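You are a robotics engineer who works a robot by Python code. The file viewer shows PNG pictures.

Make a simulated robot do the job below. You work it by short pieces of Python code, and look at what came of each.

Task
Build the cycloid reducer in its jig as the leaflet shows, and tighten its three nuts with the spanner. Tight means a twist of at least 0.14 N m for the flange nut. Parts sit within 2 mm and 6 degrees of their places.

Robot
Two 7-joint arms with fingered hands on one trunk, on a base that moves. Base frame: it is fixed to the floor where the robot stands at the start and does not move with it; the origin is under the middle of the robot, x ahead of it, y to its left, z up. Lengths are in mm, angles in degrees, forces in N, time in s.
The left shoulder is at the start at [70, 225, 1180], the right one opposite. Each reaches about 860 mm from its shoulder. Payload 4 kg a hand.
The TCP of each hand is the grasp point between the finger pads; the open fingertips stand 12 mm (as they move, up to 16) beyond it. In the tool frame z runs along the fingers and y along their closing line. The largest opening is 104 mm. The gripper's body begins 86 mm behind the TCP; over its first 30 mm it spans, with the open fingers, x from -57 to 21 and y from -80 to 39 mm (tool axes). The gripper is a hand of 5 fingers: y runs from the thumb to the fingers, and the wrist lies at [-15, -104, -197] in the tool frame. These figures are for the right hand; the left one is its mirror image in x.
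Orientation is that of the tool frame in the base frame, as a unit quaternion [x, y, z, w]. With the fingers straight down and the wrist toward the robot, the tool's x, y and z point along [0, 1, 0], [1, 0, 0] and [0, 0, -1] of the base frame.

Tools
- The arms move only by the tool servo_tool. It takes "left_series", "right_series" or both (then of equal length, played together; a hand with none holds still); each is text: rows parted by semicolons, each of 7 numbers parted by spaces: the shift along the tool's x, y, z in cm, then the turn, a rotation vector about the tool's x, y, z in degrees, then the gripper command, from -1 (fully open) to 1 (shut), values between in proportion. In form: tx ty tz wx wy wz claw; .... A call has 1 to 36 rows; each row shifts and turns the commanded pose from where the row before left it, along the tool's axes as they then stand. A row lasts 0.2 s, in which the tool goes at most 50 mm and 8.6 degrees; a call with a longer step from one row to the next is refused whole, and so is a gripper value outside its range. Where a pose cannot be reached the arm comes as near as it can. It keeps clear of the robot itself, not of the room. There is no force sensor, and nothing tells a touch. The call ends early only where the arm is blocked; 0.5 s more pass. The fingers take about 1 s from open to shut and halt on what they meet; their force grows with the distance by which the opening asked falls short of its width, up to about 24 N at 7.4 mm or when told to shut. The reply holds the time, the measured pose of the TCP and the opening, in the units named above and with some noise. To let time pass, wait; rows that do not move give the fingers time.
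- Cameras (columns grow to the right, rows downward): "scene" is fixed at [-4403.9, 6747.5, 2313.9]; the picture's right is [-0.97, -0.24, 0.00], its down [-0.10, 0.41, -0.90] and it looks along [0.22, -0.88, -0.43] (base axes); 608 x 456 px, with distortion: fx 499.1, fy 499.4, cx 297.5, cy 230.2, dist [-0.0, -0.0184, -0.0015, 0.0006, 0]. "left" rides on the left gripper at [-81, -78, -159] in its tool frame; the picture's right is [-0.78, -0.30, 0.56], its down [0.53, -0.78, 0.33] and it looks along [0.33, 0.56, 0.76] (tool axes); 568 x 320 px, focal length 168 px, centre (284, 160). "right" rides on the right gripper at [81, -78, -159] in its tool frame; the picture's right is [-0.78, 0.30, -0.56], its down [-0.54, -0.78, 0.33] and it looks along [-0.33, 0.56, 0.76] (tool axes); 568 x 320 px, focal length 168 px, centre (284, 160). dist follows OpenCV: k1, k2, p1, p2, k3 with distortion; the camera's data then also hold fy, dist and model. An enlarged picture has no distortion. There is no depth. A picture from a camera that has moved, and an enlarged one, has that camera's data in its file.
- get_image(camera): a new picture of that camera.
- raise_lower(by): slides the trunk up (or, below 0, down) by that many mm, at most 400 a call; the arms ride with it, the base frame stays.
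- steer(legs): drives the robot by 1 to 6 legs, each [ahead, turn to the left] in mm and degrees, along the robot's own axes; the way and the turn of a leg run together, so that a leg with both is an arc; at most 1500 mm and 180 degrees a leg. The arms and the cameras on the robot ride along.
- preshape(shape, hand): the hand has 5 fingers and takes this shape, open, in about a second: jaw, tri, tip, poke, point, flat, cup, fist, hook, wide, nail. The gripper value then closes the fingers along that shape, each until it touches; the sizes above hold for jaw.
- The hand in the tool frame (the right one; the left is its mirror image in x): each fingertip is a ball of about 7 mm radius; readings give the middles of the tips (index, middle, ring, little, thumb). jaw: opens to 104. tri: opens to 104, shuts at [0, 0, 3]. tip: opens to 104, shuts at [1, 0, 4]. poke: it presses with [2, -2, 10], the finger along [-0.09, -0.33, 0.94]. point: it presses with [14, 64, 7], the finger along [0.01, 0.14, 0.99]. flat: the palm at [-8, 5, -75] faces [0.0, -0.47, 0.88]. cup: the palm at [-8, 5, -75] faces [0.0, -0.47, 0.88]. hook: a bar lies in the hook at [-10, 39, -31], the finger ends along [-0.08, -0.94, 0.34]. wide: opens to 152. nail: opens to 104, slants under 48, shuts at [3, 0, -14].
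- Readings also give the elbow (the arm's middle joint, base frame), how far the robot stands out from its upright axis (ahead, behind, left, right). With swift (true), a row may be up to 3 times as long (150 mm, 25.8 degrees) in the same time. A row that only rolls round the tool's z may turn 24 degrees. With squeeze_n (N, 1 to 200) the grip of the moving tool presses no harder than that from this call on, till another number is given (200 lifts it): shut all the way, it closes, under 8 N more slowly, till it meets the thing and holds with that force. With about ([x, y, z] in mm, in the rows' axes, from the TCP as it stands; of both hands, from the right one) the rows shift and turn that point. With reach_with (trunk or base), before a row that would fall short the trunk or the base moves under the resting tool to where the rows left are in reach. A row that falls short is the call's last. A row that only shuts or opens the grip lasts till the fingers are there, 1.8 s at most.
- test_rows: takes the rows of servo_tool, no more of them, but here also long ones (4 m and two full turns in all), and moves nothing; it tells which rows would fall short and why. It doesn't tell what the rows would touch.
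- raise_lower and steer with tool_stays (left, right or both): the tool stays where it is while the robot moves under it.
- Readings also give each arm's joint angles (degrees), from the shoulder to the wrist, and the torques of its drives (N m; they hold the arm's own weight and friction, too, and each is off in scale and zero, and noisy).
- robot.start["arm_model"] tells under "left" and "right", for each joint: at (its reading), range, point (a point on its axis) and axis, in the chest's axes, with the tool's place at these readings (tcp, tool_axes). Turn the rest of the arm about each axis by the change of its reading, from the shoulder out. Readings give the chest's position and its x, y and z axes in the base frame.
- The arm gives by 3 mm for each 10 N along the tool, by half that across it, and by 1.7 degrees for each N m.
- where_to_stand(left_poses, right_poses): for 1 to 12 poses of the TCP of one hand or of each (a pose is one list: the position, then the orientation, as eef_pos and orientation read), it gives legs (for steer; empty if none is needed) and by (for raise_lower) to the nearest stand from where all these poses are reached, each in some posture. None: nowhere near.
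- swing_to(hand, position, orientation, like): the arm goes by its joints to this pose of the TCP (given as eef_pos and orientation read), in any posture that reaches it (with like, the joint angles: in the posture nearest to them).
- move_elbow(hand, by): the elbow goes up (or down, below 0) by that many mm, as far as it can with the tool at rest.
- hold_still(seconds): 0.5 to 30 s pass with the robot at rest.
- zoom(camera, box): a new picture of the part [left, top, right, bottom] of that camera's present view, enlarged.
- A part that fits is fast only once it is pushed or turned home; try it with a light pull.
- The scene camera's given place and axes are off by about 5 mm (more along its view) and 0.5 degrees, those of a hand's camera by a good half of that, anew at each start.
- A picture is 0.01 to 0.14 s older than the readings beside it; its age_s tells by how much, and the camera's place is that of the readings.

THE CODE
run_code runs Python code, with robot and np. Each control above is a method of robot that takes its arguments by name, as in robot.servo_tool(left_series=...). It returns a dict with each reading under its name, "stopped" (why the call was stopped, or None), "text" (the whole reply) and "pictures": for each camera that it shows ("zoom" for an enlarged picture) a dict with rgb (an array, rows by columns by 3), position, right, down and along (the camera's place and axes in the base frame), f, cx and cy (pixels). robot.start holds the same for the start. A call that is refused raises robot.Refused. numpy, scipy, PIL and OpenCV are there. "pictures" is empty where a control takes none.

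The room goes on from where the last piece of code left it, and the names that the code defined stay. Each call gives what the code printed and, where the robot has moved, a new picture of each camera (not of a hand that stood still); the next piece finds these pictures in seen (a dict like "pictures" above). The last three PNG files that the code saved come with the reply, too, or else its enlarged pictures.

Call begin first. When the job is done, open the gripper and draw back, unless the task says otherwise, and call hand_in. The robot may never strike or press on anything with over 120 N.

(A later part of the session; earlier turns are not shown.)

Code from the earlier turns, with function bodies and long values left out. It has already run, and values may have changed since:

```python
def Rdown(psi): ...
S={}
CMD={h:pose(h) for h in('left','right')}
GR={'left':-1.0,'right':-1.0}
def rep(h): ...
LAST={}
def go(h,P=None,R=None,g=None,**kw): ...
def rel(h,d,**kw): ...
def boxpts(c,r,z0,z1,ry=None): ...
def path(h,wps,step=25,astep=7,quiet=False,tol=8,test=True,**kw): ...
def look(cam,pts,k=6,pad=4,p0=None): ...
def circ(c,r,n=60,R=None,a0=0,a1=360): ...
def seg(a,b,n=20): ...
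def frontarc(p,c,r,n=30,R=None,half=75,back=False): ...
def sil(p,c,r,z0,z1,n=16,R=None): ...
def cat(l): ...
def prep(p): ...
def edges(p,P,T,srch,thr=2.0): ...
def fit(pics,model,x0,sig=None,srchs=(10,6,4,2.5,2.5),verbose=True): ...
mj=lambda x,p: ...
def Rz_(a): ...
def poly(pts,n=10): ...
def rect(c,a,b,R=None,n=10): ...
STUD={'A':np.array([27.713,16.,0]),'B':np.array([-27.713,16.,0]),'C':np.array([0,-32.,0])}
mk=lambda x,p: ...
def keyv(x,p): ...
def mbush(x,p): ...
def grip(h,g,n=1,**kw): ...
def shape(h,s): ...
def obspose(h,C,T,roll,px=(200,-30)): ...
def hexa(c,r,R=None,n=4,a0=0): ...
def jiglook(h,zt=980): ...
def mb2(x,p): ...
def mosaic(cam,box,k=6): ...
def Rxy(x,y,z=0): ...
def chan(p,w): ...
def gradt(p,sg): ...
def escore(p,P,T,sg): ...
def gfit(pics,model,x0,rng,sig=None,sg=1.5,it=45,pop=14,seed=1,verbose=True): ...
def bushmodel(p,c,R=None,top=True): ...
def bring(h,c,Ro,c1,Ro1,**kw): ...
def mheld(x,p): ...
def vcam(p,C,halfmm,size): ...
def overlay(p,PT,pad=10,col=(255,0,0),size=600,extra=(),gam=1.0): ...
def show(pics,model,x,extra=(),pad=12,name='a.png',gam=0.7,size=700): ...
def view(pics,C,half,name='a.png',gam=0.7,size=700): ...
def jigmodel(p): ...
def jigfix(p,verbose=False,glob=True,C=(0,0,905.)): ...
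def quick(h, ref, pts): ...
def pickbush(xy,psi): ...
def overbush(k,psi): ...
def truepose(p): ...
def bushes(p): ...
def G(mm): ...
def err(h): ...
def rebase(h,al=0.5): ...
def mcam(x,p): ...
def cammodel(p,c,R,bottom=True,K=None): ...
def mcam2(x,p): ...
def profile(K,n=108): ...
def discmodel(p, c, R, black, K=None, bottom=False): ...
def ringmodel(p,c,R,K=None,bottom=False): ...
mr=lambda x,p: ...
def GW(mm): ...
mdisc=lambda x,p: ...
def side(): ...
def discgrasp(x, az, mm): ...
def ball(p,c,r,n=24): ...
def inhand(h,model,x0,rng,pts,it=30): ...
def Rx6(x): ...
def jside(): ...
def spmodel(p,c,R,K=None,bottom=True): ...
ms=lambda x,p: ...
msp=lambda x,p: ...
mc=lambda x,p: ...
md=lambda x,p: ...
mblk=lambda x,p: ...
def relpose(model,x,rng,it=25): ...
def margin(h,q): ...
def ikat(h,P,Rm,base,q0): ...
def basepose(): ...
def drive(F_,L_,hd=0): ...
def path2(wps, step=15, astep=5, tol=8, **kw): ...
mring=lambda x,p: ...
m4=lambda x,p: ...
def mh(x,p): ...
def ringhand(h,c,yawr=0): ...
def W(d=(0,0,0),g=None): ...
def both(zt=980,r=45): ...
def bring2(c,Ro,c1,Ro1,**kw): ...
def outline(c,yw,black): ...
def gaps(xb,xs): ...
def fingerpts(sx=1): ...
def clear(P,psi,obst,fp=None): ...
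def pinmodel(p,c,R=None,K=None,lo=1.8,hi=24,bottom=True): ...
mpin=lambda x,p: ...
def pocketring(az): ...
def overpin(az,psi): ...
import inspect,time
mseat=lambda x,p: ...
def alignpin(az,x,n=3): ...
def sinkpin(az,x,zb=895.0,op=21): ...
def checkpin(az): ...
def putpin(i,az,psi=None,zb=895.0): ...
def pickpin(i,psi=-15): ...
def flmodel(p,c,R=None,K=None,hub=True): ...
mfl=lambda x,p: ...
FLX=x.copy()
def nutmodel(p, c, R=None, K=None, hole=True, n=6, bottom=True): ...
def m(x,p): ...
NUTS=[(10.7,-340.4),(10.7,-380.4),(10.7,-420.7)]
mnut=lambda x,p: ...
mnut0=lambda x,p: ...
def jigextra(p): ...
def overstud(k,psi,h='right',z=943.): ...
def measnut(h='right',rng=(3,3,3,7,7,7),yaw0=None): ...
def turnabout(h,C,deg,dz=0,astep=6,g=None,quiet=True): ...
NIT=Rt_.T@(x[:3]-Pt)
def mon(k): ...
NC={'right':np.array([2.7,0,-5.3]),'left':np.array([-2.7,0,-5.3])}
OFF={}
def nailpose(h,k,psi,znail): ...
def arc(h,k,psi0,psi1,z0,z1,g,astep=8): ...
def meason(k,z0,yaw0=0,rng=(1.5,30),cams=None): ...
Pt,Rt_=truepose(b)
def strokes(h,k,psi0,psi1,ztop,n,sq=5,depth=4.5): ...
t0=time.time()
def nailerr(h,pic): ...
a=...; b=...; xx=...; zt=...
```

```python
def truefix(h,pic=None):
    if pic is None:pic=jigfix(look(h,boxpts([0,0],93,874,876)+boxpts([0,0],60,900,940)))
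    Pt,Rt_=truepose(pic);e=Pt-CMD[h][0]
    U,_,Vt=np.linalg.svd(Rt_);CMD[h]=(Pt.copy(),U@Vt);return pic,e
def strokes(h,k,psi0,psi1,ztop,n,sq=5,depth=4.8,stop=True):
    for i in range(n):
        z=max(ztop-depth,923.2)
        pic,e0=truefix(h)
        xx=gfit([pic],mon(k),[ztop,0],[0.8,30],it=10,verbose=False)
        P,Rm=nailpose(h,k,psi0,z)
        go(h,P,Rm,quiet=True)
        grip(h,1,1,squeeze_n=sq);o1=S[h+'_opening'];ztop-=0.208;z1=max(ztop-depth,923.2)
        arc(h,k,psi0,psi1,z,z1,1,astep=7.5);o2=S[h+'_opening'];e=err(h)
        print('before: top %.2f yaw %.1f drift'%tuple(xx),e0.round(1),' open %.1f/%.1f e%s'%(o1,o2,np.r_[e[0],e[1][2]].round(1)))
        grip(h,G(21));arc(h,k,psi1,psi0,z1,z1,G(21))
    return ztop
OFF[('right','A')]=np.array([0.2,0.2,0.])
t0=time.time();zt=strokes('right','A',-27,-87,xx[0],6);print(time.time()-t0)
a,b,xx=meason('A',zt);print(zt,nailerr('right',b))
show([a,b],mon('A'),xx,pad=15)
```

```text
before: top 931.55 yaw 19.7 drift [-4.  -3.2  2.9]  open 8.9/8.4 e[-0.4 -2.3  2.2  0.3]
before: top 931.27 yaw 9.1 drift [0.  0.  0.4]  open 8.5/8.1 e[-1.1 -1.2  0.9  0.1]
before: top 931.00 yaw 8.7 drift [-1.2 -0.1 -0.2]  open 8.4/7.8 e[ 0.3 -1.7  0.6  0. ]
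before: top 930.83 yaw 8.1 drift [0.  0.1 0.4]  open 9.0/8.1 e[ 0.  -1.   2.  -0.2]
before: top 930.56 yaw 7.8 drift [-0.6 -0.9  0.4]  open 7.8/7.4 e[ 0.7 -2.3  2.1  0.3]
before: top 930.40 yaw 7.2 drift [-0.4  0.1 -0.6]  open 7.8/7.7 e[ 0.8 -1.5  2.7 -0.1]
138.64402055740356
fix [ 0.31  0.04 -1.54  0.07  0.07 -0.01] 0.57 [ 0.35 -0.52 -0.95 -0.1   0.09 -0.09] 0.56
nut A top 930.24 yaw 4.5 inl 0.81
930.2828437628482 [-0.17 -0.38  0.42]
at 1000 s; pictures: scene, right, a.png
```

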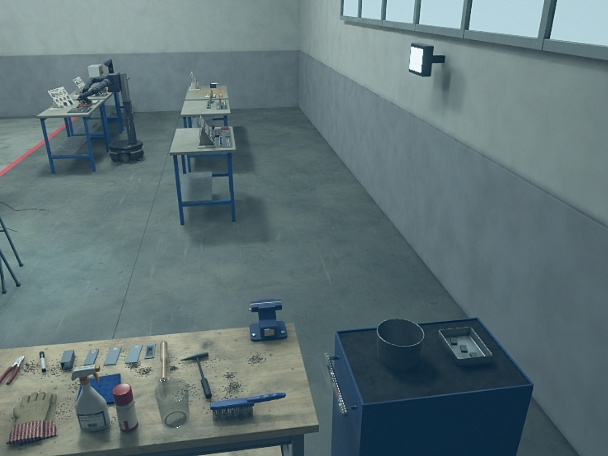

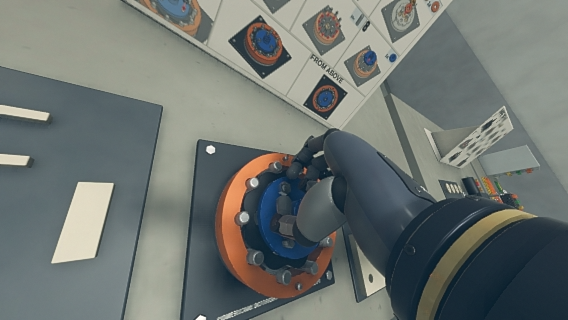

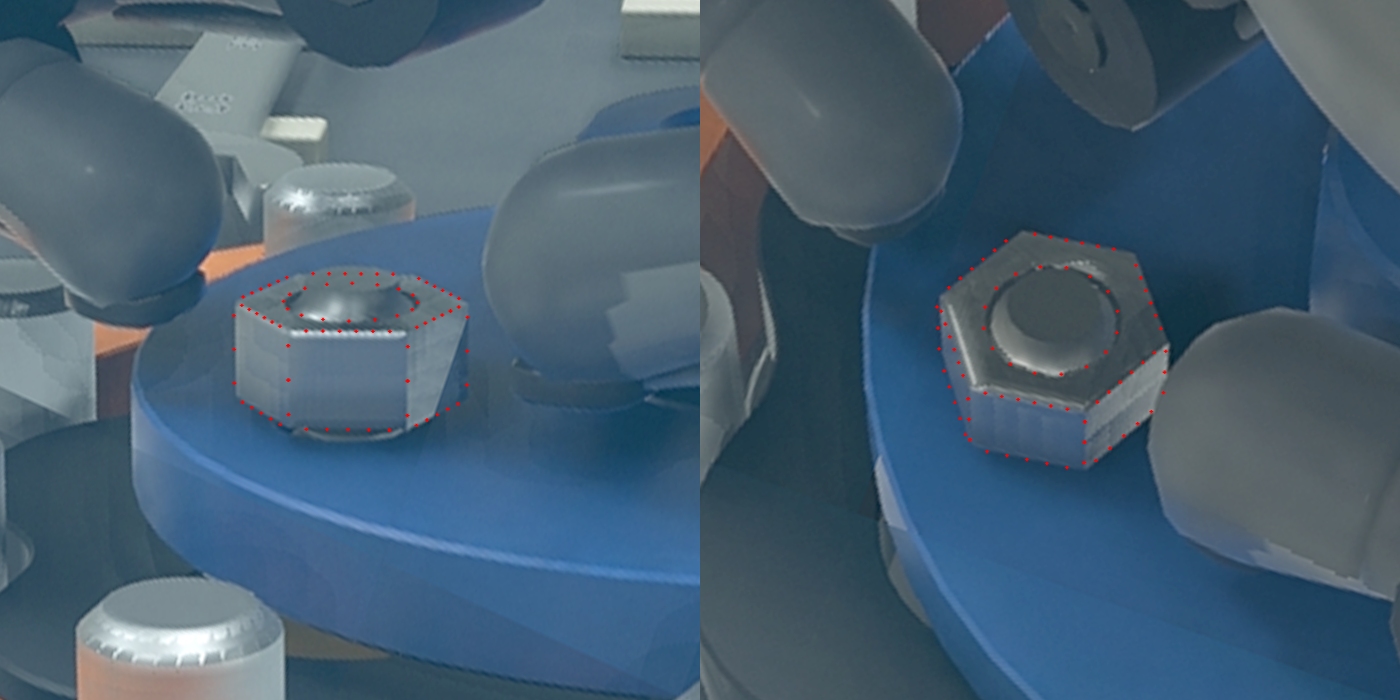

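```python
zt=strokes('right','A',-27,-87,xx[0],5,sq=4.5)
a,b,xx=meason('A',zt);print(zt,nailerr('right',b))
xf=gfit([a,b],mfl,FLX,[1,1,1,1,1,2],it=15)
show([a,b],mon('A'),xx,pad=15)
```

```text
before: top 930.21 yaw 4.5 drift [-0.1 -0.4  0.4]  open 8.9/8.5 e[-0.4 -0.5  1.6 -0. ]
before: top 930.03 yaw 6.0 drift [-0.1 -0.4  0.4]  open 8.5/8.8 e[-0.7 -0.2  1.1 -0. ]
before: top 929.78 yaw 4.1 drift [-0.7 -0.3  0.3]  open 7.5/7.1 e[-0.1 -1.1  1.9 -0.1]
before: top 929.56 yaw 3.5 drift [-0.4  0.2 -0. ]  open 8.5/8.4 e[-0.2 -0.8  1.2  0.1]
before: top 929.40 yaw 4.2 drift [-0.2  0.   0.5]  open 8.2/7.6 e[-0.1 -1.1 -0.5 -0.5]
fix [ 0.36  0.26 -1.54  0.07  0.08 -0.  ] 0.56 [-0.94 -0.    0.01 -0.01  0.04 -0.13] 0.56
nut A top 929.20 yaw 4.9 inl 0.79
929.1988970762459 [-0.18  0.39  0.73]
global [  0.14  -0.21 922.18  -0.16   0.06  -1.26] score 0.37
fit [  0.15  -0.22 922.21   0.22  -0.07  -1.5 ] inl 148/336 med 0.48
at 1037 s; pictures: scene, a.png
```

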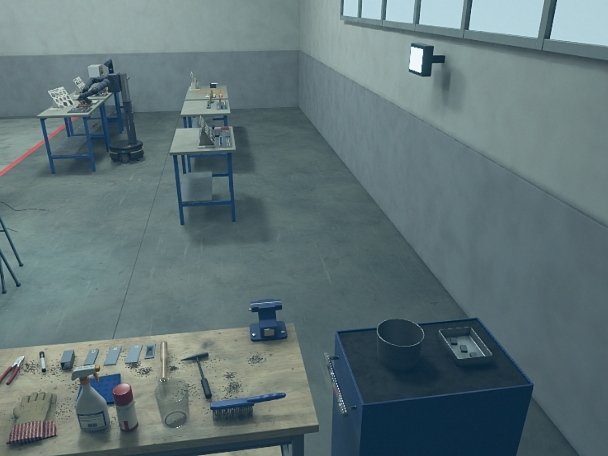

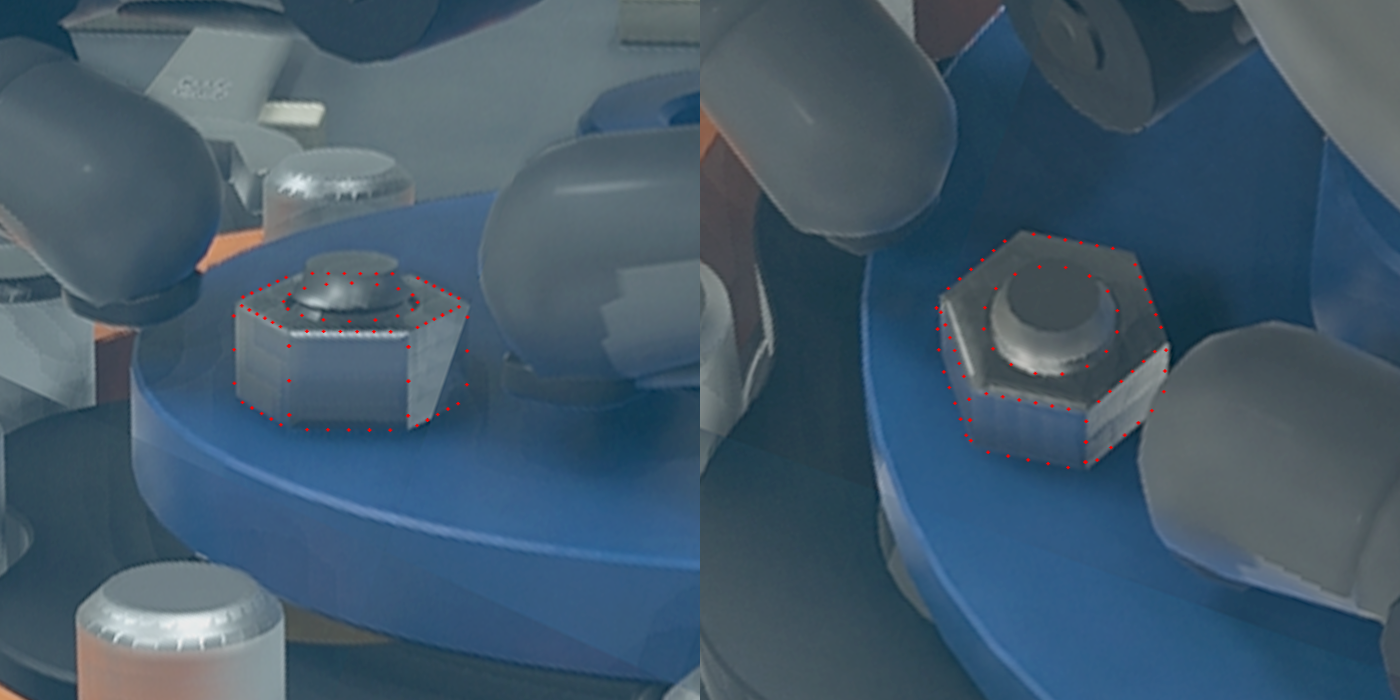

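```python
for i in range(4):
    y0=xx[1];z0=xx[0]
    zt=strokes('right','A',-27,-87,xx[0],1,sq=3.5,depth=4.8)
    a,b,xx=meason('A',zt)
    if abs(xx[1]-y0)>7 or z0-xx[0]<0.1:break
show([a,b],mon('A'),xx,pad=15)
```

```text
before: top 929.21 yaw 5.1 drift [-0.2  0.4  0.7]  open 8.0/8.0 e[-1.1 -1.5  1.3 -0. ]
fix [ 0.3   0.14 -1.48  0.09  0.06 -0.02] 0.58 [ 1.39  0.15  0.27 -0.15 -0.01 -0.11] 0.55
nut A top 929.03 yaw 9.7 inl 0.79
before: top 929.03 yaw 9.8 drift [-0.6 -0.6 -0.4]  open 9.5/8.9 e[-0.5 -2.3  0.9 -0. ]
fix [ 0.25  0.11 -1.45  0.08  0.08 -0.01] 0.58 [-0.36 -0.65 -0.18 -0.08 -0.02 -0.14] 0.57
nut A top 928.82 yaw 8.9 inl 0.78
before: top 928.78 yaw 9.0 drift [ 0.1 -0.8  0.1]  open 10.2/9.6 e[-0.3  0.1  1.2  0. ]
fix [ 0.32 -0.09 -1.5   0.08  0.06  0.  ] 0.57 [ 0.38  0.51 -1.07 -0.08 -0.04 -0.06] 0.57
nut A top 928.70 yaw 19.7 inl 0.85
at 1058 s; pictures: scene, a.png
```

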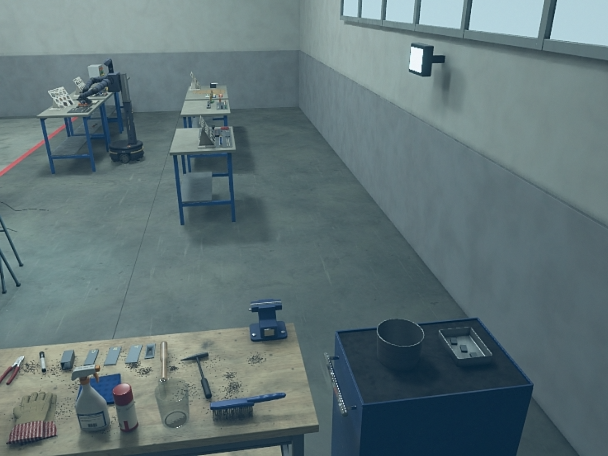

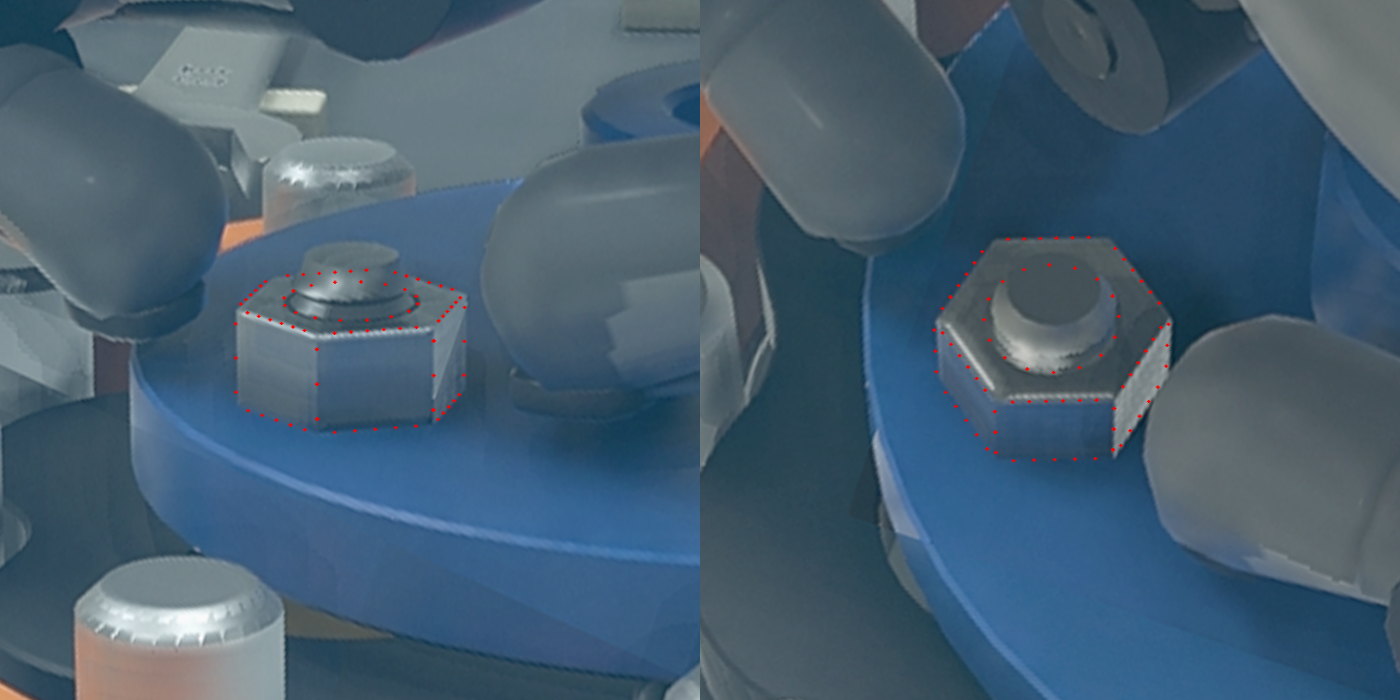

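```python
zt=strokes('right','A',-27,-87,xx[0],1,sq=3.5,depth=4.8)
a,b,xx=meason('A',928.7)
show([a,b],mon('A'),xx,pad=15)
```

```text
before: top 928.71 yaw 19.5 drift [-0.4  0.   0.5]  open 9.6/9.1 e[-0.3 -2.1  1.3 -0.1]
fix [ 0.44 -0.22 -1.49  0.1   0.1  -0.02] 0.59 [ 0.36 -1.05 -0.98 -0.09 -0.08  0.03] 0.55
nut A top 928.66 yaw 12.2 inl 0.82
at 1066 s; pictures: scene, a.png
```

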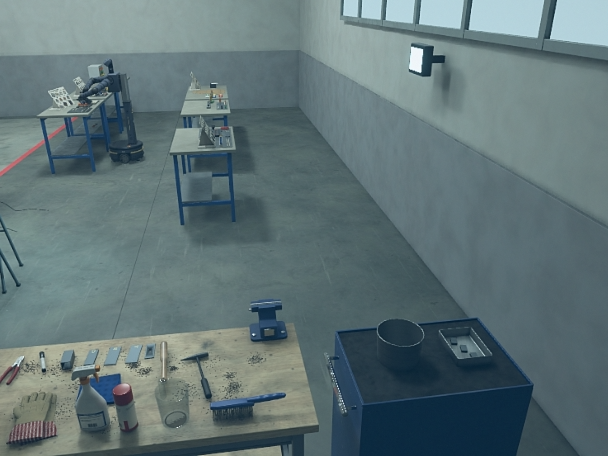

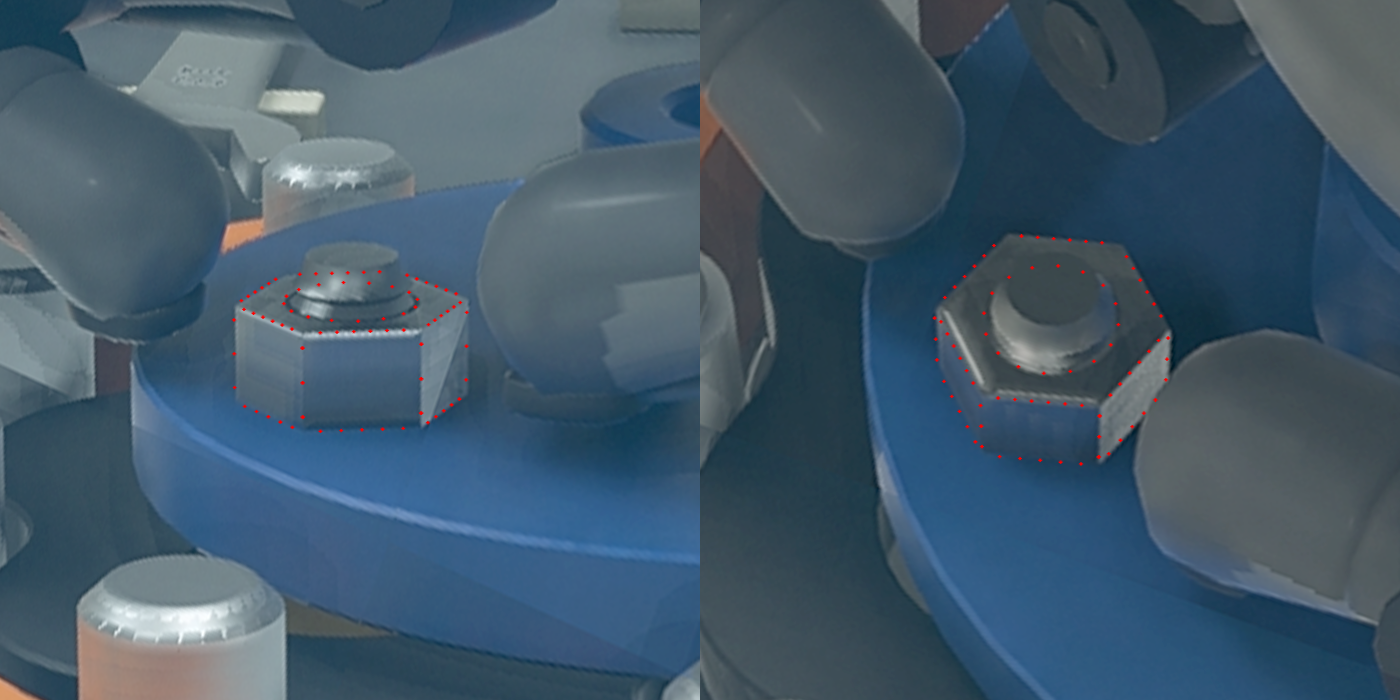

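```python
NUTA=xx.copy()
rel('right',[0,0,15],step=5,quiet=True);rel('right',[0,0,45],quiet=True)
shape('right','tip')
def picknut(i):
    global NIT
    xy=np.array(NUTS[i]);Rm=Rdown(-90);P0=CMD['right'][0]
    path('right',[([-10,-200,985],Rdown(-60),G(28)),([*xy,950],Rm,G(25)),([*xy,900],Rm,G(25))],quiet=True)
    for k in range(2):
        rebase('right');b=look('right',boxpts(xy,20,865,885))
        x=gfit([b],mnut0,[*xy,0],[5,5,8],it=20,verbose=False);Pt,Rt_=truepose(b);assert LAST['inl']>0.6
        c=np.array([x[0],x[1],877.3]);d=c-Rt_@[0.5,0,1.3]-Pt;print('nut',x.round(2),'move',d.round(2),'inl %.2f'%LAST['inl'])
        rel('right',d,step=5,quiet=True)
    for mm in(20,15):grip('right',G(mm))
    grip('right',1,2,squeeze_n=6)
    rel('right',[0,0,14],step=4,quiet=True)
    b=look('right',boxpts(c,22,865,905));Pt,Rt_=truepose(b)
    x=gfit([b],mnut,[*(Pt+Rt_@[1,0,1]),0,0,0],[3,3,2,12,12,8],it=50);NIT=Rt_.T@(x[:3]-Pt);print('nut in tool',NIT,np.array(S['right_fingertips'])[[0,4]].tolist())
    show([b],mnut,x,pad=25,name='b.png',size=500);assert LAST['inl']>0.45
picknut(1)
a,b,x=overstud('C',0,z=945)
show([a,b],mnut,x,pad=22)
```

```text
nut [   9.   -381.82    0.32] move [ -1.06  -1.89 -19.22] inl 0.86
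nut [  10.13 -381.15    0.21] move [0.59 1.48 0.48] inl 0.81
global [   8.94 -382.13  893.21    9.51    1.68   -2.66] score 0.47
fit [   9.16 -381.83  893.78   11.42    1.     -2.72] inl 45/85 med 0.61
nut in tool [ 0.76  1.48 -0.64] [[1.6, 12.9, 3.1], [-0.4, -11.0, 1.8]]
fix [ 0.27  0.14 -1.55  0.11  0.09 -0.01] 0.60 [-0.46 -0.02 -0.68 -0.06 -0.01 -0.04] 0.58
nut [  0.35 -31.81 945.11  -1.47   2.02  31.63] inl 0.58 in tool [ 0.82  0.33 -1.11] dyaw 1.9
at 1086 s; pictures: scene, right, b.png, a.png
```

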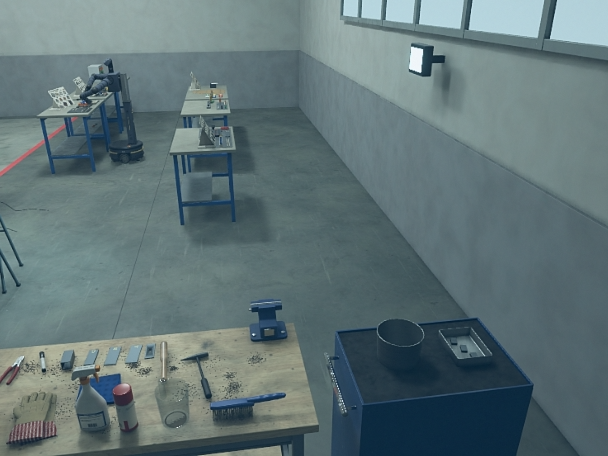

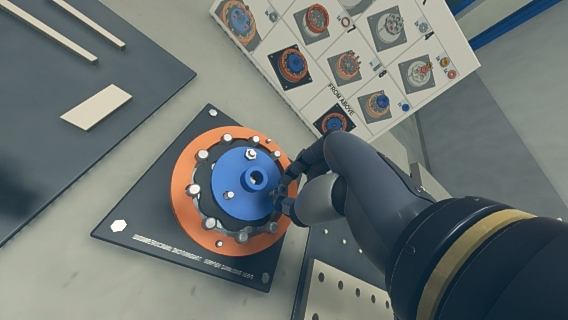

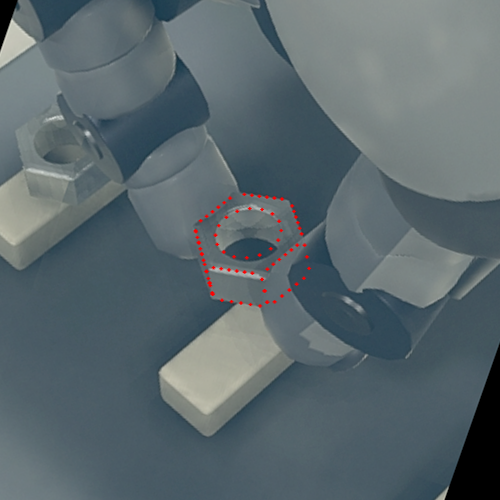

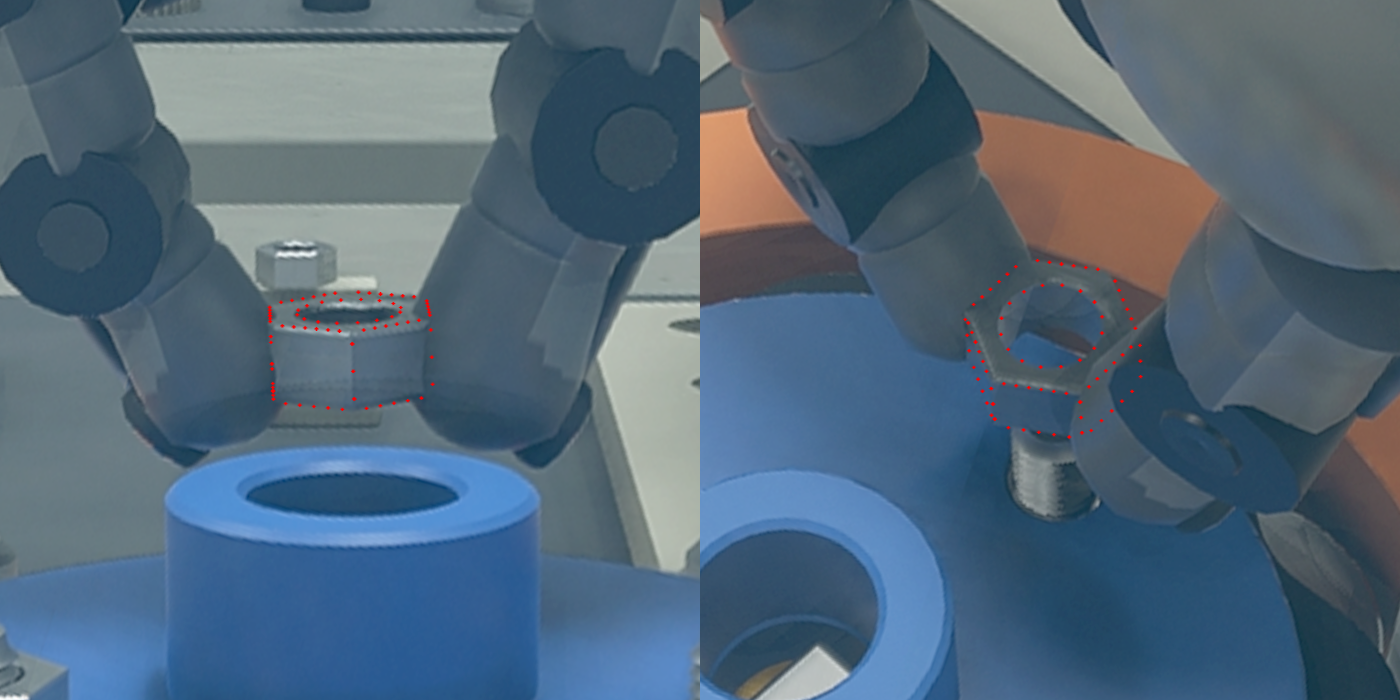

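```python
Pt,Rt_=truepose(b);NIT=Rt_.T@(x[:3]-Pt);RIT=Rt_.T@Rxy(x[3],x[4])
def nutnow(h='right'):
    pic=jigfix(look(h,boxpts([0,0],93,874,876)+boxpts([0,0],60,900,950)));Pt,Rt_=truepose(pic);return pic,Pt+Rt_@NIT,Pt
bring('right',x[:3],Rxy(x[3],x[4]),STUD['C']+[0,0,940.0],np.eye(3),step=2.5,astep=2,quiet=True)
for i in range(3):
    b,c,Pt=nutnow();print(c,Pt);d=STUD['C'][:2]-c[:2]
    if np.linalg.norm(d)<0.55:break
    rel('right',[d[0],d[1],0],quiet=True)
dz=935.8-Pt[2];rel('right',[d[0]*.7,d[1]*.7,dz],step=0.8)
b,c,Pt=nutnow();print(c,Pt)
view([b],STUD['C']+[0,0,931],22,size=700)
```

```text
[ -0.5  -31.67 940.36] [ -0.8  -32.46 939.22]
[ -0.5  -31.64 940.21] [ -0.8  -32.42 939.06]
[  0.22 -32.16 940.15] [ -0.08 -32.95 939.01]
right P [ -0.3 -33.3 936.8] yaw -0.1 err [-0.3  0.1  0.7] [ 0.2 -0.   0. ] open 12.3 q [89, 23, -112, 109, -140, 72, -78]
[  0.33 -32.28 938.01] [  0.03 -33.06 936.87]
at 1089 s; pictures: scene, right, a.png
```

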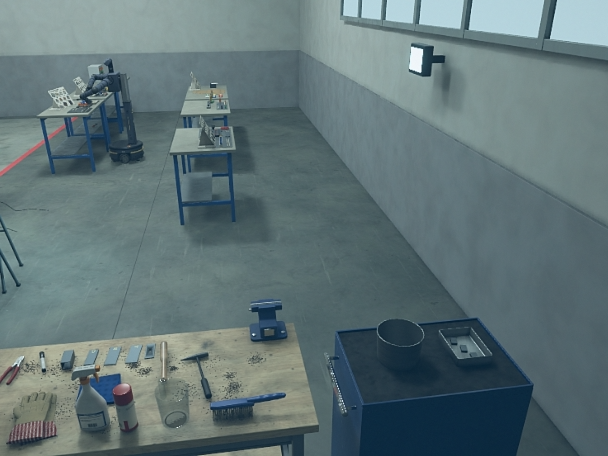

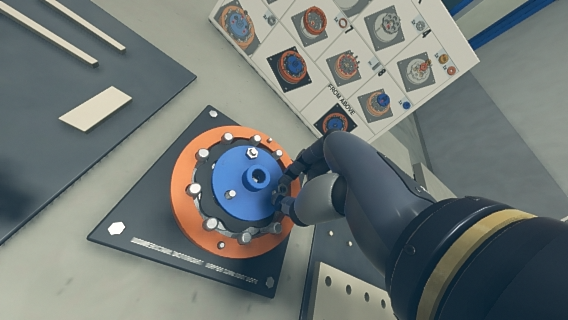

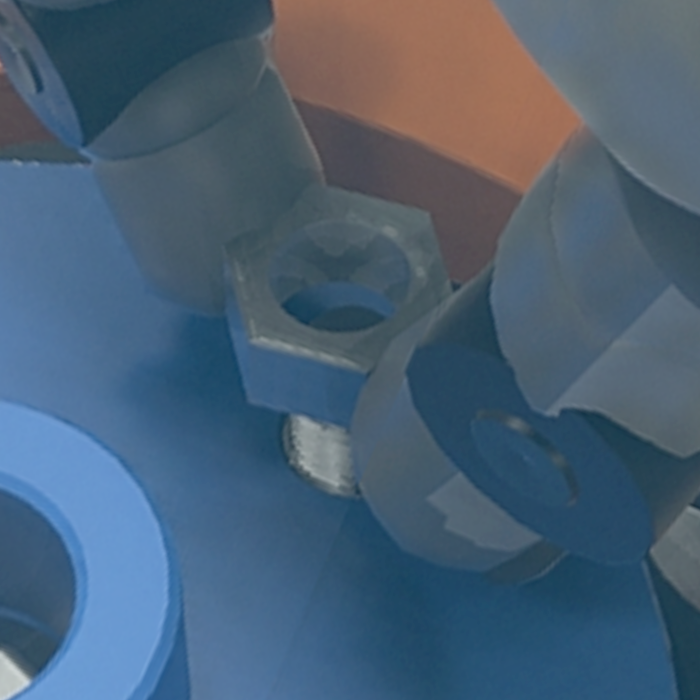

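```python
rel('right',[-0.2,0.2,-1.7],step=0.6)
b,c,Pt=nutnow();print(c,Pt)
view([b],STUD['C']+[0,0,931],22,size=600,name='b.png')
assert np.linalg.norm(c[:2]-STUD['C'][:2])<0.9 and c[2]<937.2
for mm in(8,12,16,21):grip('right',G(mm))
b,c,Pt=nutnow()
x=gfit([b],mnut,[*STUD['C'][:2],934.5,0,0,30],[1.5,1.5,3,10,10,30],it=40)
xx=gfit([b],mon('C'),[934,30],[3,30],it=20)
show([b],mon('C'),xx,pad=15)
```

```text
right P [ -0.5 -32.5 934.9] yaw -0.1 err [-0.3  0.8  0.5] [ 0.2 -0.   0. ] open 12.2 q [89, 23, -112, 109, -140, 72, -77]
[ -0.18 -31.95 936.32] [ -0.48 -32.74 935.18]
global [  0.94 -32.87 931.63  -1.77  -0.97  29.72] score 0.61
fit [  0.36 -32.32 932.78  -0.49  -0.62  30.45] inl 76/85 med 0.14
global [933.49  29.74] score 0.61
fit [933.46  30.28] inl 75/85 med 0.15
at 1093 s; pictures: scene, right, b.png, a.png
```

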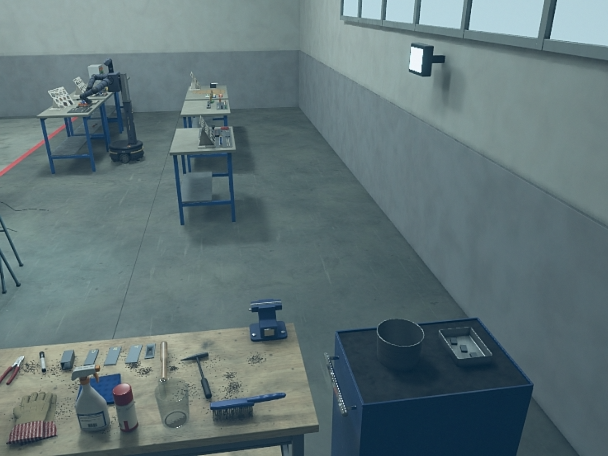

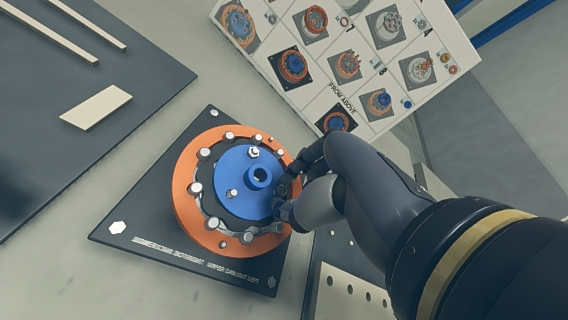

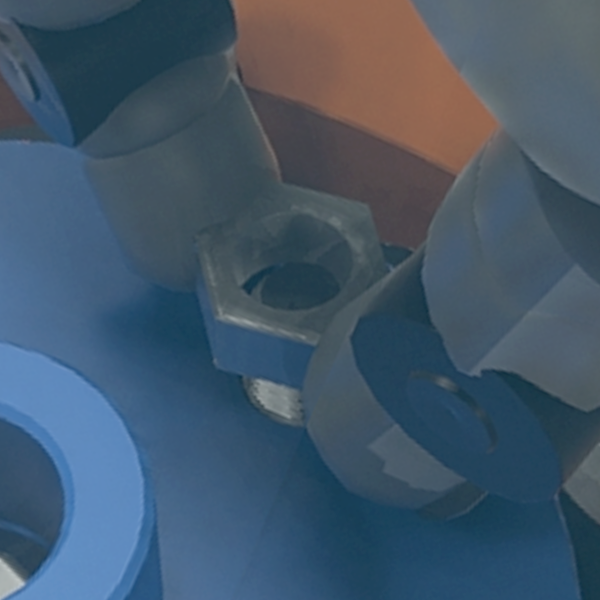

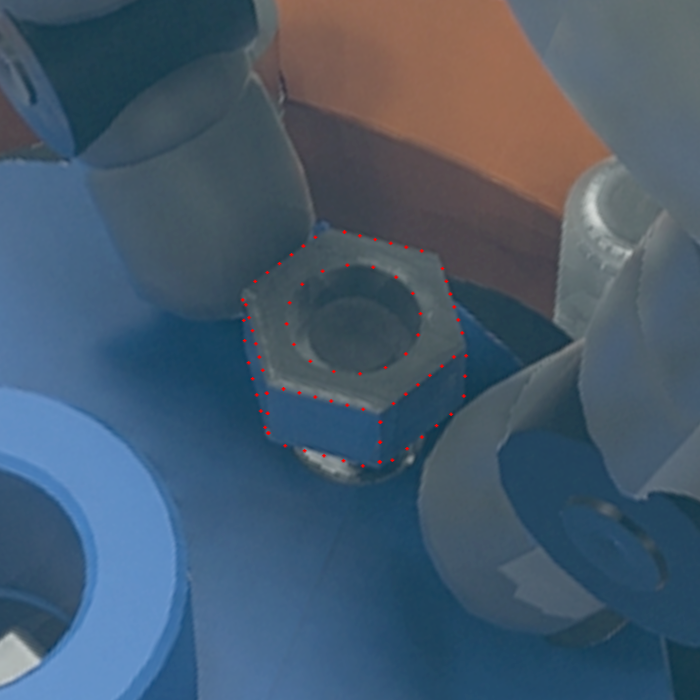

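```python
def tonail(h,k,psi,ztop):
    P0=CMD[h][0];path(h,[([P0[0],P0[1],P0[2]+8],CMD[h][1],GR[h])],step=4,quiet=True)
    P,Rm=nailpose(h,k,psi,ztop-4.8)
    go(h,[P[0],P[1],965],Rm,step=10,quiet=True);shape(h,'nail');grip(h,G(22))
    path(h,[(P+[0,0,22],Rm,G(22)),(P+[0,0,9],Rm,G(22))],step=8,quiet=True);truefix(h);path(h,[(P,Rm,G(22))],step=3,quiet=True)
def strokes(h,k,psi0,psi1,ztop,n,sq=5,depth=4.8,back=None):
    global xx
    for i in range(n):
        pic,e0=truefix(h)
        yc=(psi0+30+8+30)%60-30
        xx=gfit([pic],mon(k),[ztop,yc],[0.8,30],it=10,verbose=False);inl=LAST['inl']
        if abs(xx[0]-ztop)>0.3 and inl>0.5:
            print('nut not where expected',xx,ztop,inl);return xx[0]
        z=max(ztop-depth,923.2)
        P,Rm=nailpose(h,k,psi0,z)
        go(h,P,Rm,quiet=True)
        grip(h,1,1,squeeze_n=sq);o1=S[h+'_opening'];ztop-=1.25*(psi0-psi1)/360;z1=max(ztop-depth,923.2)
        arc(h,k,psi0,psi1,z,z1,1,astep=7.5);o2=S[h+'_opening'];e=err(h)
        print('before: top %.2f yaw %.1f'%tuple(xx),'inl %.2f drift'%inl,e0.round(1),' open %.1f/%.1f e%s'%(o1,o2,np.r_[e[0],e[1][2]].round(1)))
        grip(h,G(21));arc(h,k,psi1,psi0 if back is None else back,z1,z1,G(21))
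    return ztop
tonail('right','C',0,933.5)
zt=strokes('right','C',0,-33,933.5,1,back=30)
zt=strokes('right','C',30,-30,zt,3)
a,b,xx=meason('C',zt,cams=['right']);print(zt)
show([a,b],mon('C'),xx,pad=25)
```

```text
before: top 933.51 yaw -29.8 inl 0.85 drift [ 0.9 -0.1  0.1]  open 11.3/10.9 e[-1.8 -0.6  0.2  0.1]
before: top 933.52 yaw 3.7 inl 0.93 drift [-0.5  0.1  0.4]  open 8.5/7.8 e[-0.  -0.8  1.5  0. ]
before: top 933.33 yaw 3.3 inl 0.89 drift [ 0.3 -0.2  0.3]  open 8.2/7.6 e[-0.3 -1.   1.4  0.2]
before: top 933.09 yaw 3.0 inl 0.88 drift [-0.5 -1.  -0.1]  open 8.1/8.2 e[ 0.9 -0.9  1.2  0.1]
fix [ 0.28  0.2  -1.49  0.12  0.1  -0.01] 0.60 [ 1.47  0.1  -1.   -0.02 -0.08 -0.06] 0.55
nut C top 932.91 yaw 3.4 inl 0.91
932.7604166666665
at 1129 s; pictures: scene, right, a.png
```

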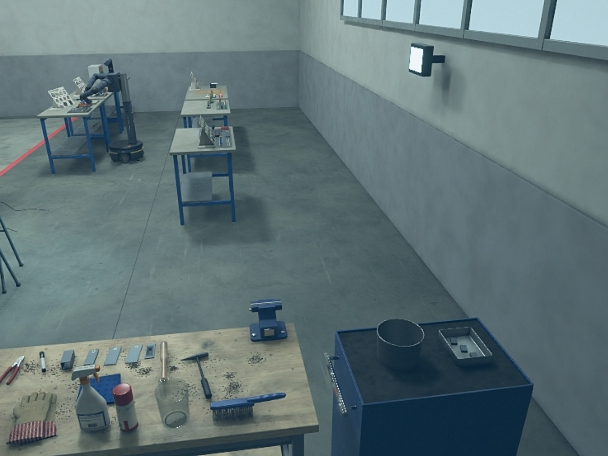

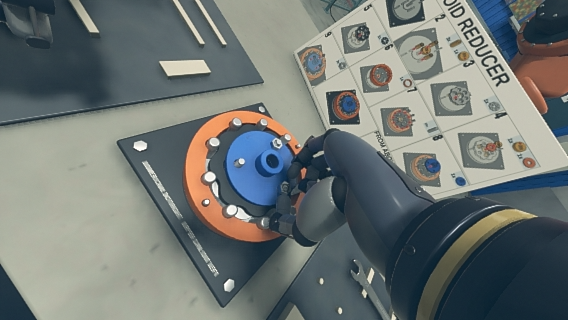

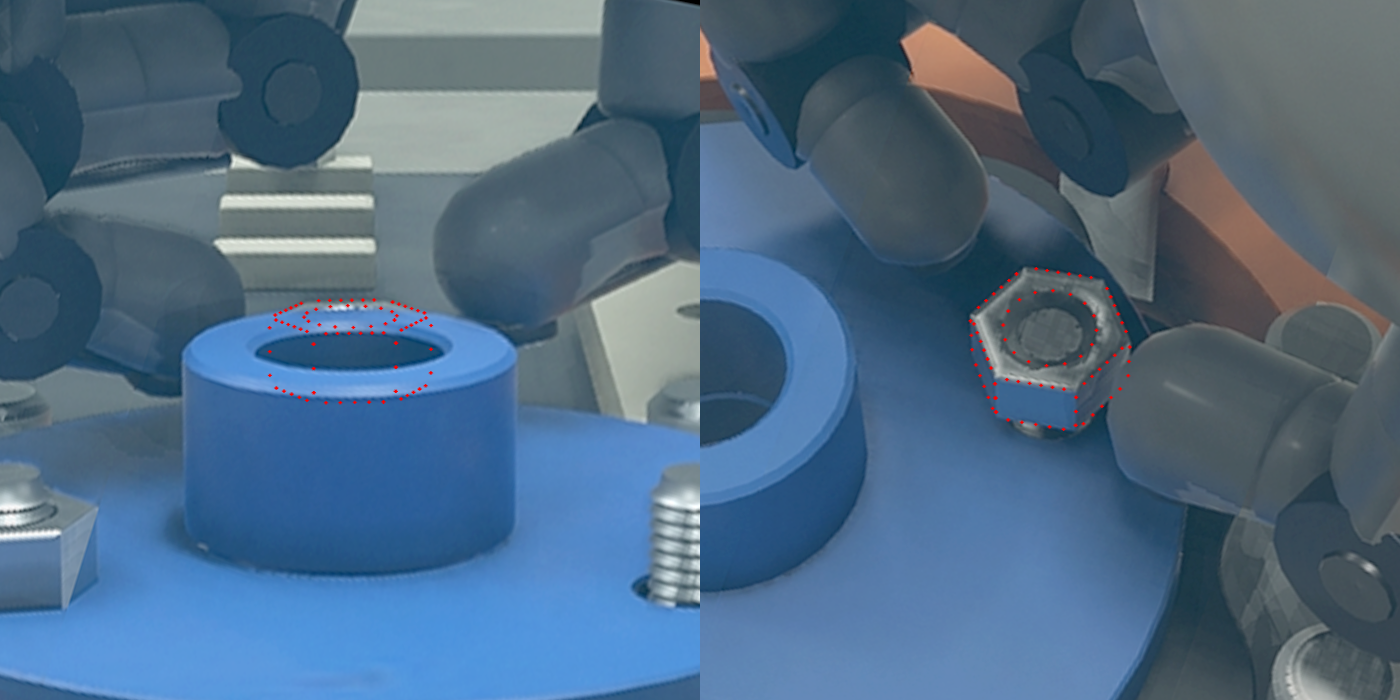

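```python
zt=strokes('right','C',30,-30,xx[0],9); print(zt)
view([truefix('right')[0]],STUD['C']+[0,0,928],25,size=500)
```

```text
before: top 932.88 yaw 3.5 inl 0.85 drift [ 0.3 -0.   0. ]  open 8.7/8.7 e[ 0.3 -2.   0.5  0. ]
before: top 932.67 yaw 3.6 inl 0.93 drift [-0.9 -0.6  0.7]  open 8.6/8.1 e[ 0.1 -2.   0.7  0.1]
before: top 932.50 yaw 4.7 inl 0.84 drift [ 1.3 -0.8  0.6]  open 11.1/10.3 e[-0.9 -0.6  0.  -0. ]
before: top 932.29 yaw 6.3 inl 0.95 drift [-0.6 -0.  -1.1]  open 8.2/8.1 e[ 0.2 -1.5  2.2 -0. ]
before: top 932.08 yaw 5.4 inl 0.84 drift [-0.3 -0.3  1.2]  open 8.1/8.2 e[ 0.1 -1.3  0.9  0. ]
before: top 931.90 yaw 5.1 inl 0.87 drift [ 0.1 -0.1 -0.1]  open 7.8/7.5 e[-0.8 -1.8  1.3 -0.3]
before: top 931.65 yaw 4.6 inl 0.87 drift [ 0.8 -0.3 -0.1]  open 10.0/10.0 e[-0.9 -0.8 -0.  -0.4]
before: top 931.45 yaw 5.6 inl 0.87 drift [-0.3 -0.6  0.6]  open 8.0/8.2 e[ 0.1 -1.5  0.9 -0. ]
before: top 931.22 yaw 5.2 inl 0.86 drift [ 0.2 -0.4 -0.2]  open 10.5/9.9 e[-0.1 -1.3 -0.4 -0.1]
931.03198225105
at 1195 s; pictures: scene, a.png
```

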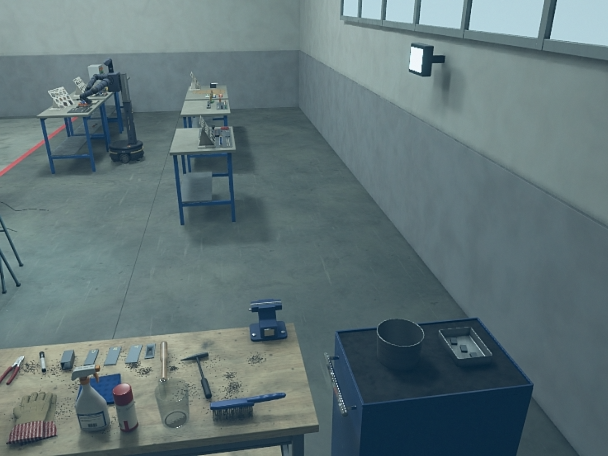

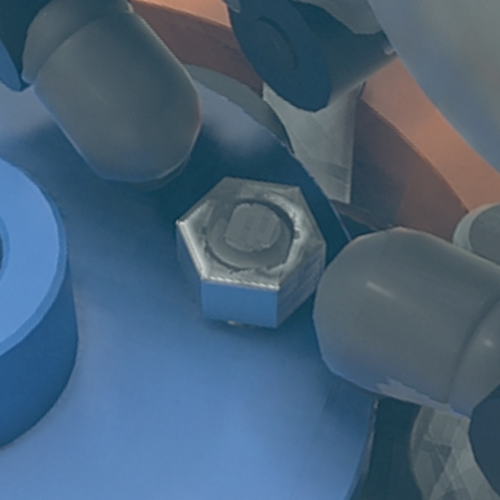

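```python
n=int(round((zt-929.2)/0.208));print(n)
zt=strokes('right','C',30,-30,zt,n,sq=4.5);print(zt)
a,b,xx=meason('C',zt,cams=['right'])
show([b],mon('C'),xx,pad=15,size=600)
```

```text
9
before: top 931.02 yaw 5.7 inl 0.86 drift [0. 0. 0.]  open 9.2/9.3 e[-0.4 -0.6 -0.4  0.2]
before: top 930.84 yaw 6.2 inl 0.85 drift [-0.2 -0.3 -0.1]  open 8.4/8.1 e[ 0.3 -1.   1.6 -0.1]
before: top 930.63 yaw 4.4 inl 0.84 drift [ 0.  -0.5  0.3]  open 8.5/8.0 e[ 0.4 -0.5  0.2  0.5]
before: top 930.46 yaw 5.7 inl 0.81 drift [ 0.9 -0.3  0.5]  open 9.5/9.3 e[ 0.3 -0.7 -0.1  0.1]
before: top 930.22 yaw 5.3 inl 0.84 drift [-1.1 -0.2 -0.2]  open 7.2/7.2 e[ 0.5 -2.   1.8  0.3]
before: top 930.06 yaw 4.9 inl 0.74 drift [ 0.9 -0.2  0.5]  open 8.5/8.5 e[-0.6 -2.3 -0.1 -0.2]
before: top 929.82 yaw 5.0 inl 0.78 drift [-0.5 -0.7  0.4]  open 8.7/8.2 e[ 0.3 -1.   1.1 -0.1]
before: top 929.58 yaw 5.3 inl 0.76 drift [ 0.  -0.5  0.2]  open 8.6/8.2 e[ 0.5 -2.2  0.3  0.1]
before: top 929.34 yaw 5.3 inl 0.80 drift [-0.  -0.4 -0.1]  open 9.2/9.1 e[-0.  -1.   1.  -0.4]
929.1569822510496
fix [ 0.37  0.26 -1.48  0.1   0.12 -0.01] 0.57 [-0.11 -0.46 -0.81 -0.14  0.06 -0.3 ] 0.57
nut C top 929.15 yaw 5.4 inl 0.82
at 1262 s; pictures: scene, a.png
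```

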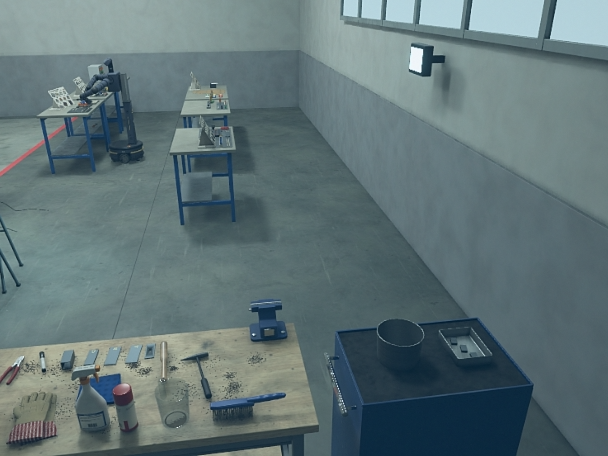

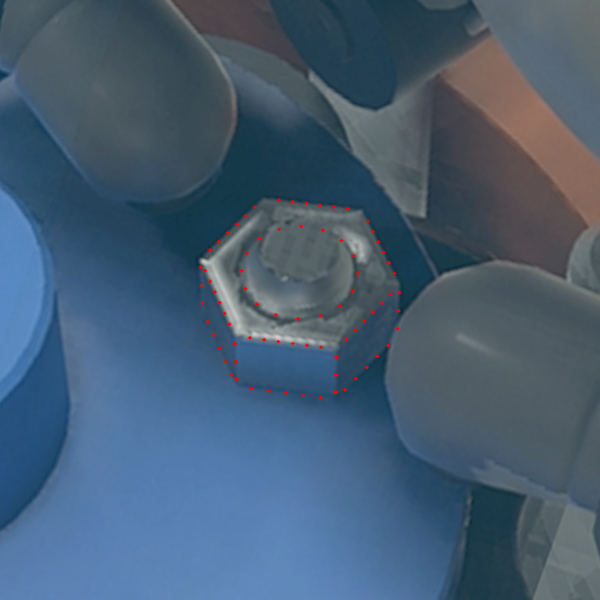

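```python
def snug(h,k,p0,p1,cams):
    global xx
    cur=xx.copy()
    for i in range(4):
        zt=strokes(h,k,p0,p1,cur[0],1,sq=3.5)
        a,b,xx=meason(k,zt+0.1,yaw0=cur[1],cams=cams);d=xx-cur;cur=xx.copy()
        if abs(d[1])>7 or -d[0]<0.1:break
    return a,b
a,b=snug('right','C',30,-30,['right'])
show([b],mon('C'),xx,pad=15,size=600)
```

```text
before: top 929.16 yaw 5.3 inl 0.79 drift [ 0.1 -0.8  0. ]  open 8.5/8.5 e[ 1.3 -1.7  2.   0.3]
fix [ 0.32 -0.1  -1.57  0.11  0.08  0.01] 0.57 [-0.86 -1.55  0.2  -0.   -0.04  0.06] 0.55
nut C top 928.97 yaw 4.9 inl 0.71
before: top 928.91 yaw 5.0 inl 0.79 drift [ 0.4 -0.2  0.8]  open 8.6/8.4 e[-0.7 -1.9  0.3 -0.1]
fix [ 0.31  0.06 -1.47  0.08  0.09 -0.01] 0.58 [ 1.33 -0.41  0.27  0.04 -0.12 -0.36] 0.54
nut C top 928.82 yaw 5.0 inl 0.82
before: top 928.80 yaw 5.1 inl 0.82 drift [-0.6  0.1 -0.1]  open 8.3/8.7 e[0.4 0.2 1.1 0.2]
fix [ 0.31 -0.1  -1.51  0.09  0.09  0.  ] 0.57 [ 0.1   0.47 -0.08 -0.01 -0.08  0.03] 0.54
nut C top 928.78 yaw 31.0 inl 0.78
at 1283 s; pictures: scene, a.png
```

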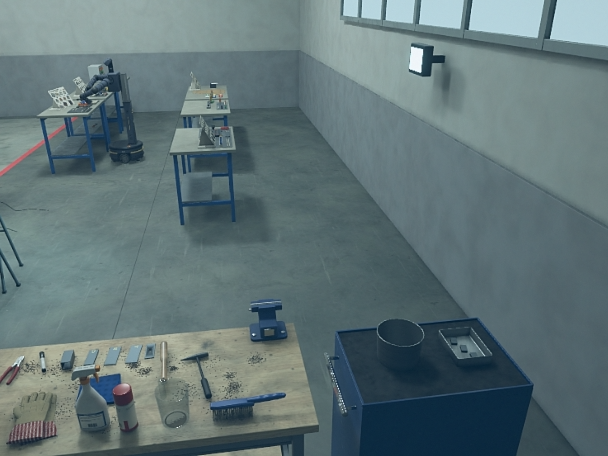

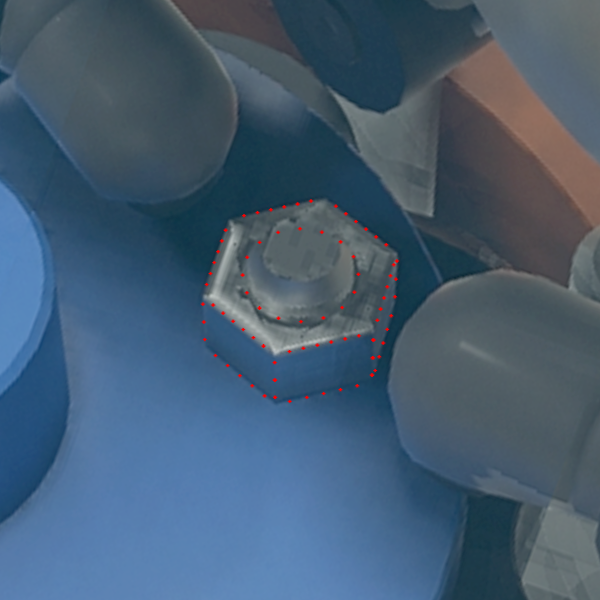

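```python
NUTC=xx.copy()
rel('right',[0,0,15],step=5,quiet=True);rel('right',[0,0,45],quiet=True)
shape('right','tip')
picknut(2)
NIT=np.array([0.9,0.2,-0.3])
P0=CMD['right'][0];path('right',[([P0[0],P0[1],975],CMD['right'][1],1),([-20,-150,980],Rdown(-20),1)],quiet=True,step=20)
a,b,x=overstud('B',32,z=945)
show([a,b],mnut,x,pad=22)
```

```text
nut [   8.51 -420.58    0.45] move [ -3.75  -0.4  -20.52] inl 0.79
nut [   8.43 -420.99    0.33] move [-0.79  1.    0.43] inl 0.67
global [  10.78 -421.87  893.23    2.86    1.55    2.59] score 0.45
fit [  10.83 -421.55  893.32   -0.21    0.81    2.64] inl 63/85 med 0.22
nut in tool [ 2.13 -0.7  -0.82] [[0.6, 11.5, 3.5], [0.0, -12.8, 3.3]]
fix [ 0.29 -0.07 -1.47  0.1   0.09  0.01] 0.57 [-0.12  0.6  -1.3   0.26  0.17 -0.08] 0.51
nut [-27.71  16.93 944.63  -1.11   2.03   3.66] inl 0.71 in tool [ 2.42 -0.18 -1.29] dyaw 1.6
at 1306 s; pictures: scene, right, b.png, a.png
```

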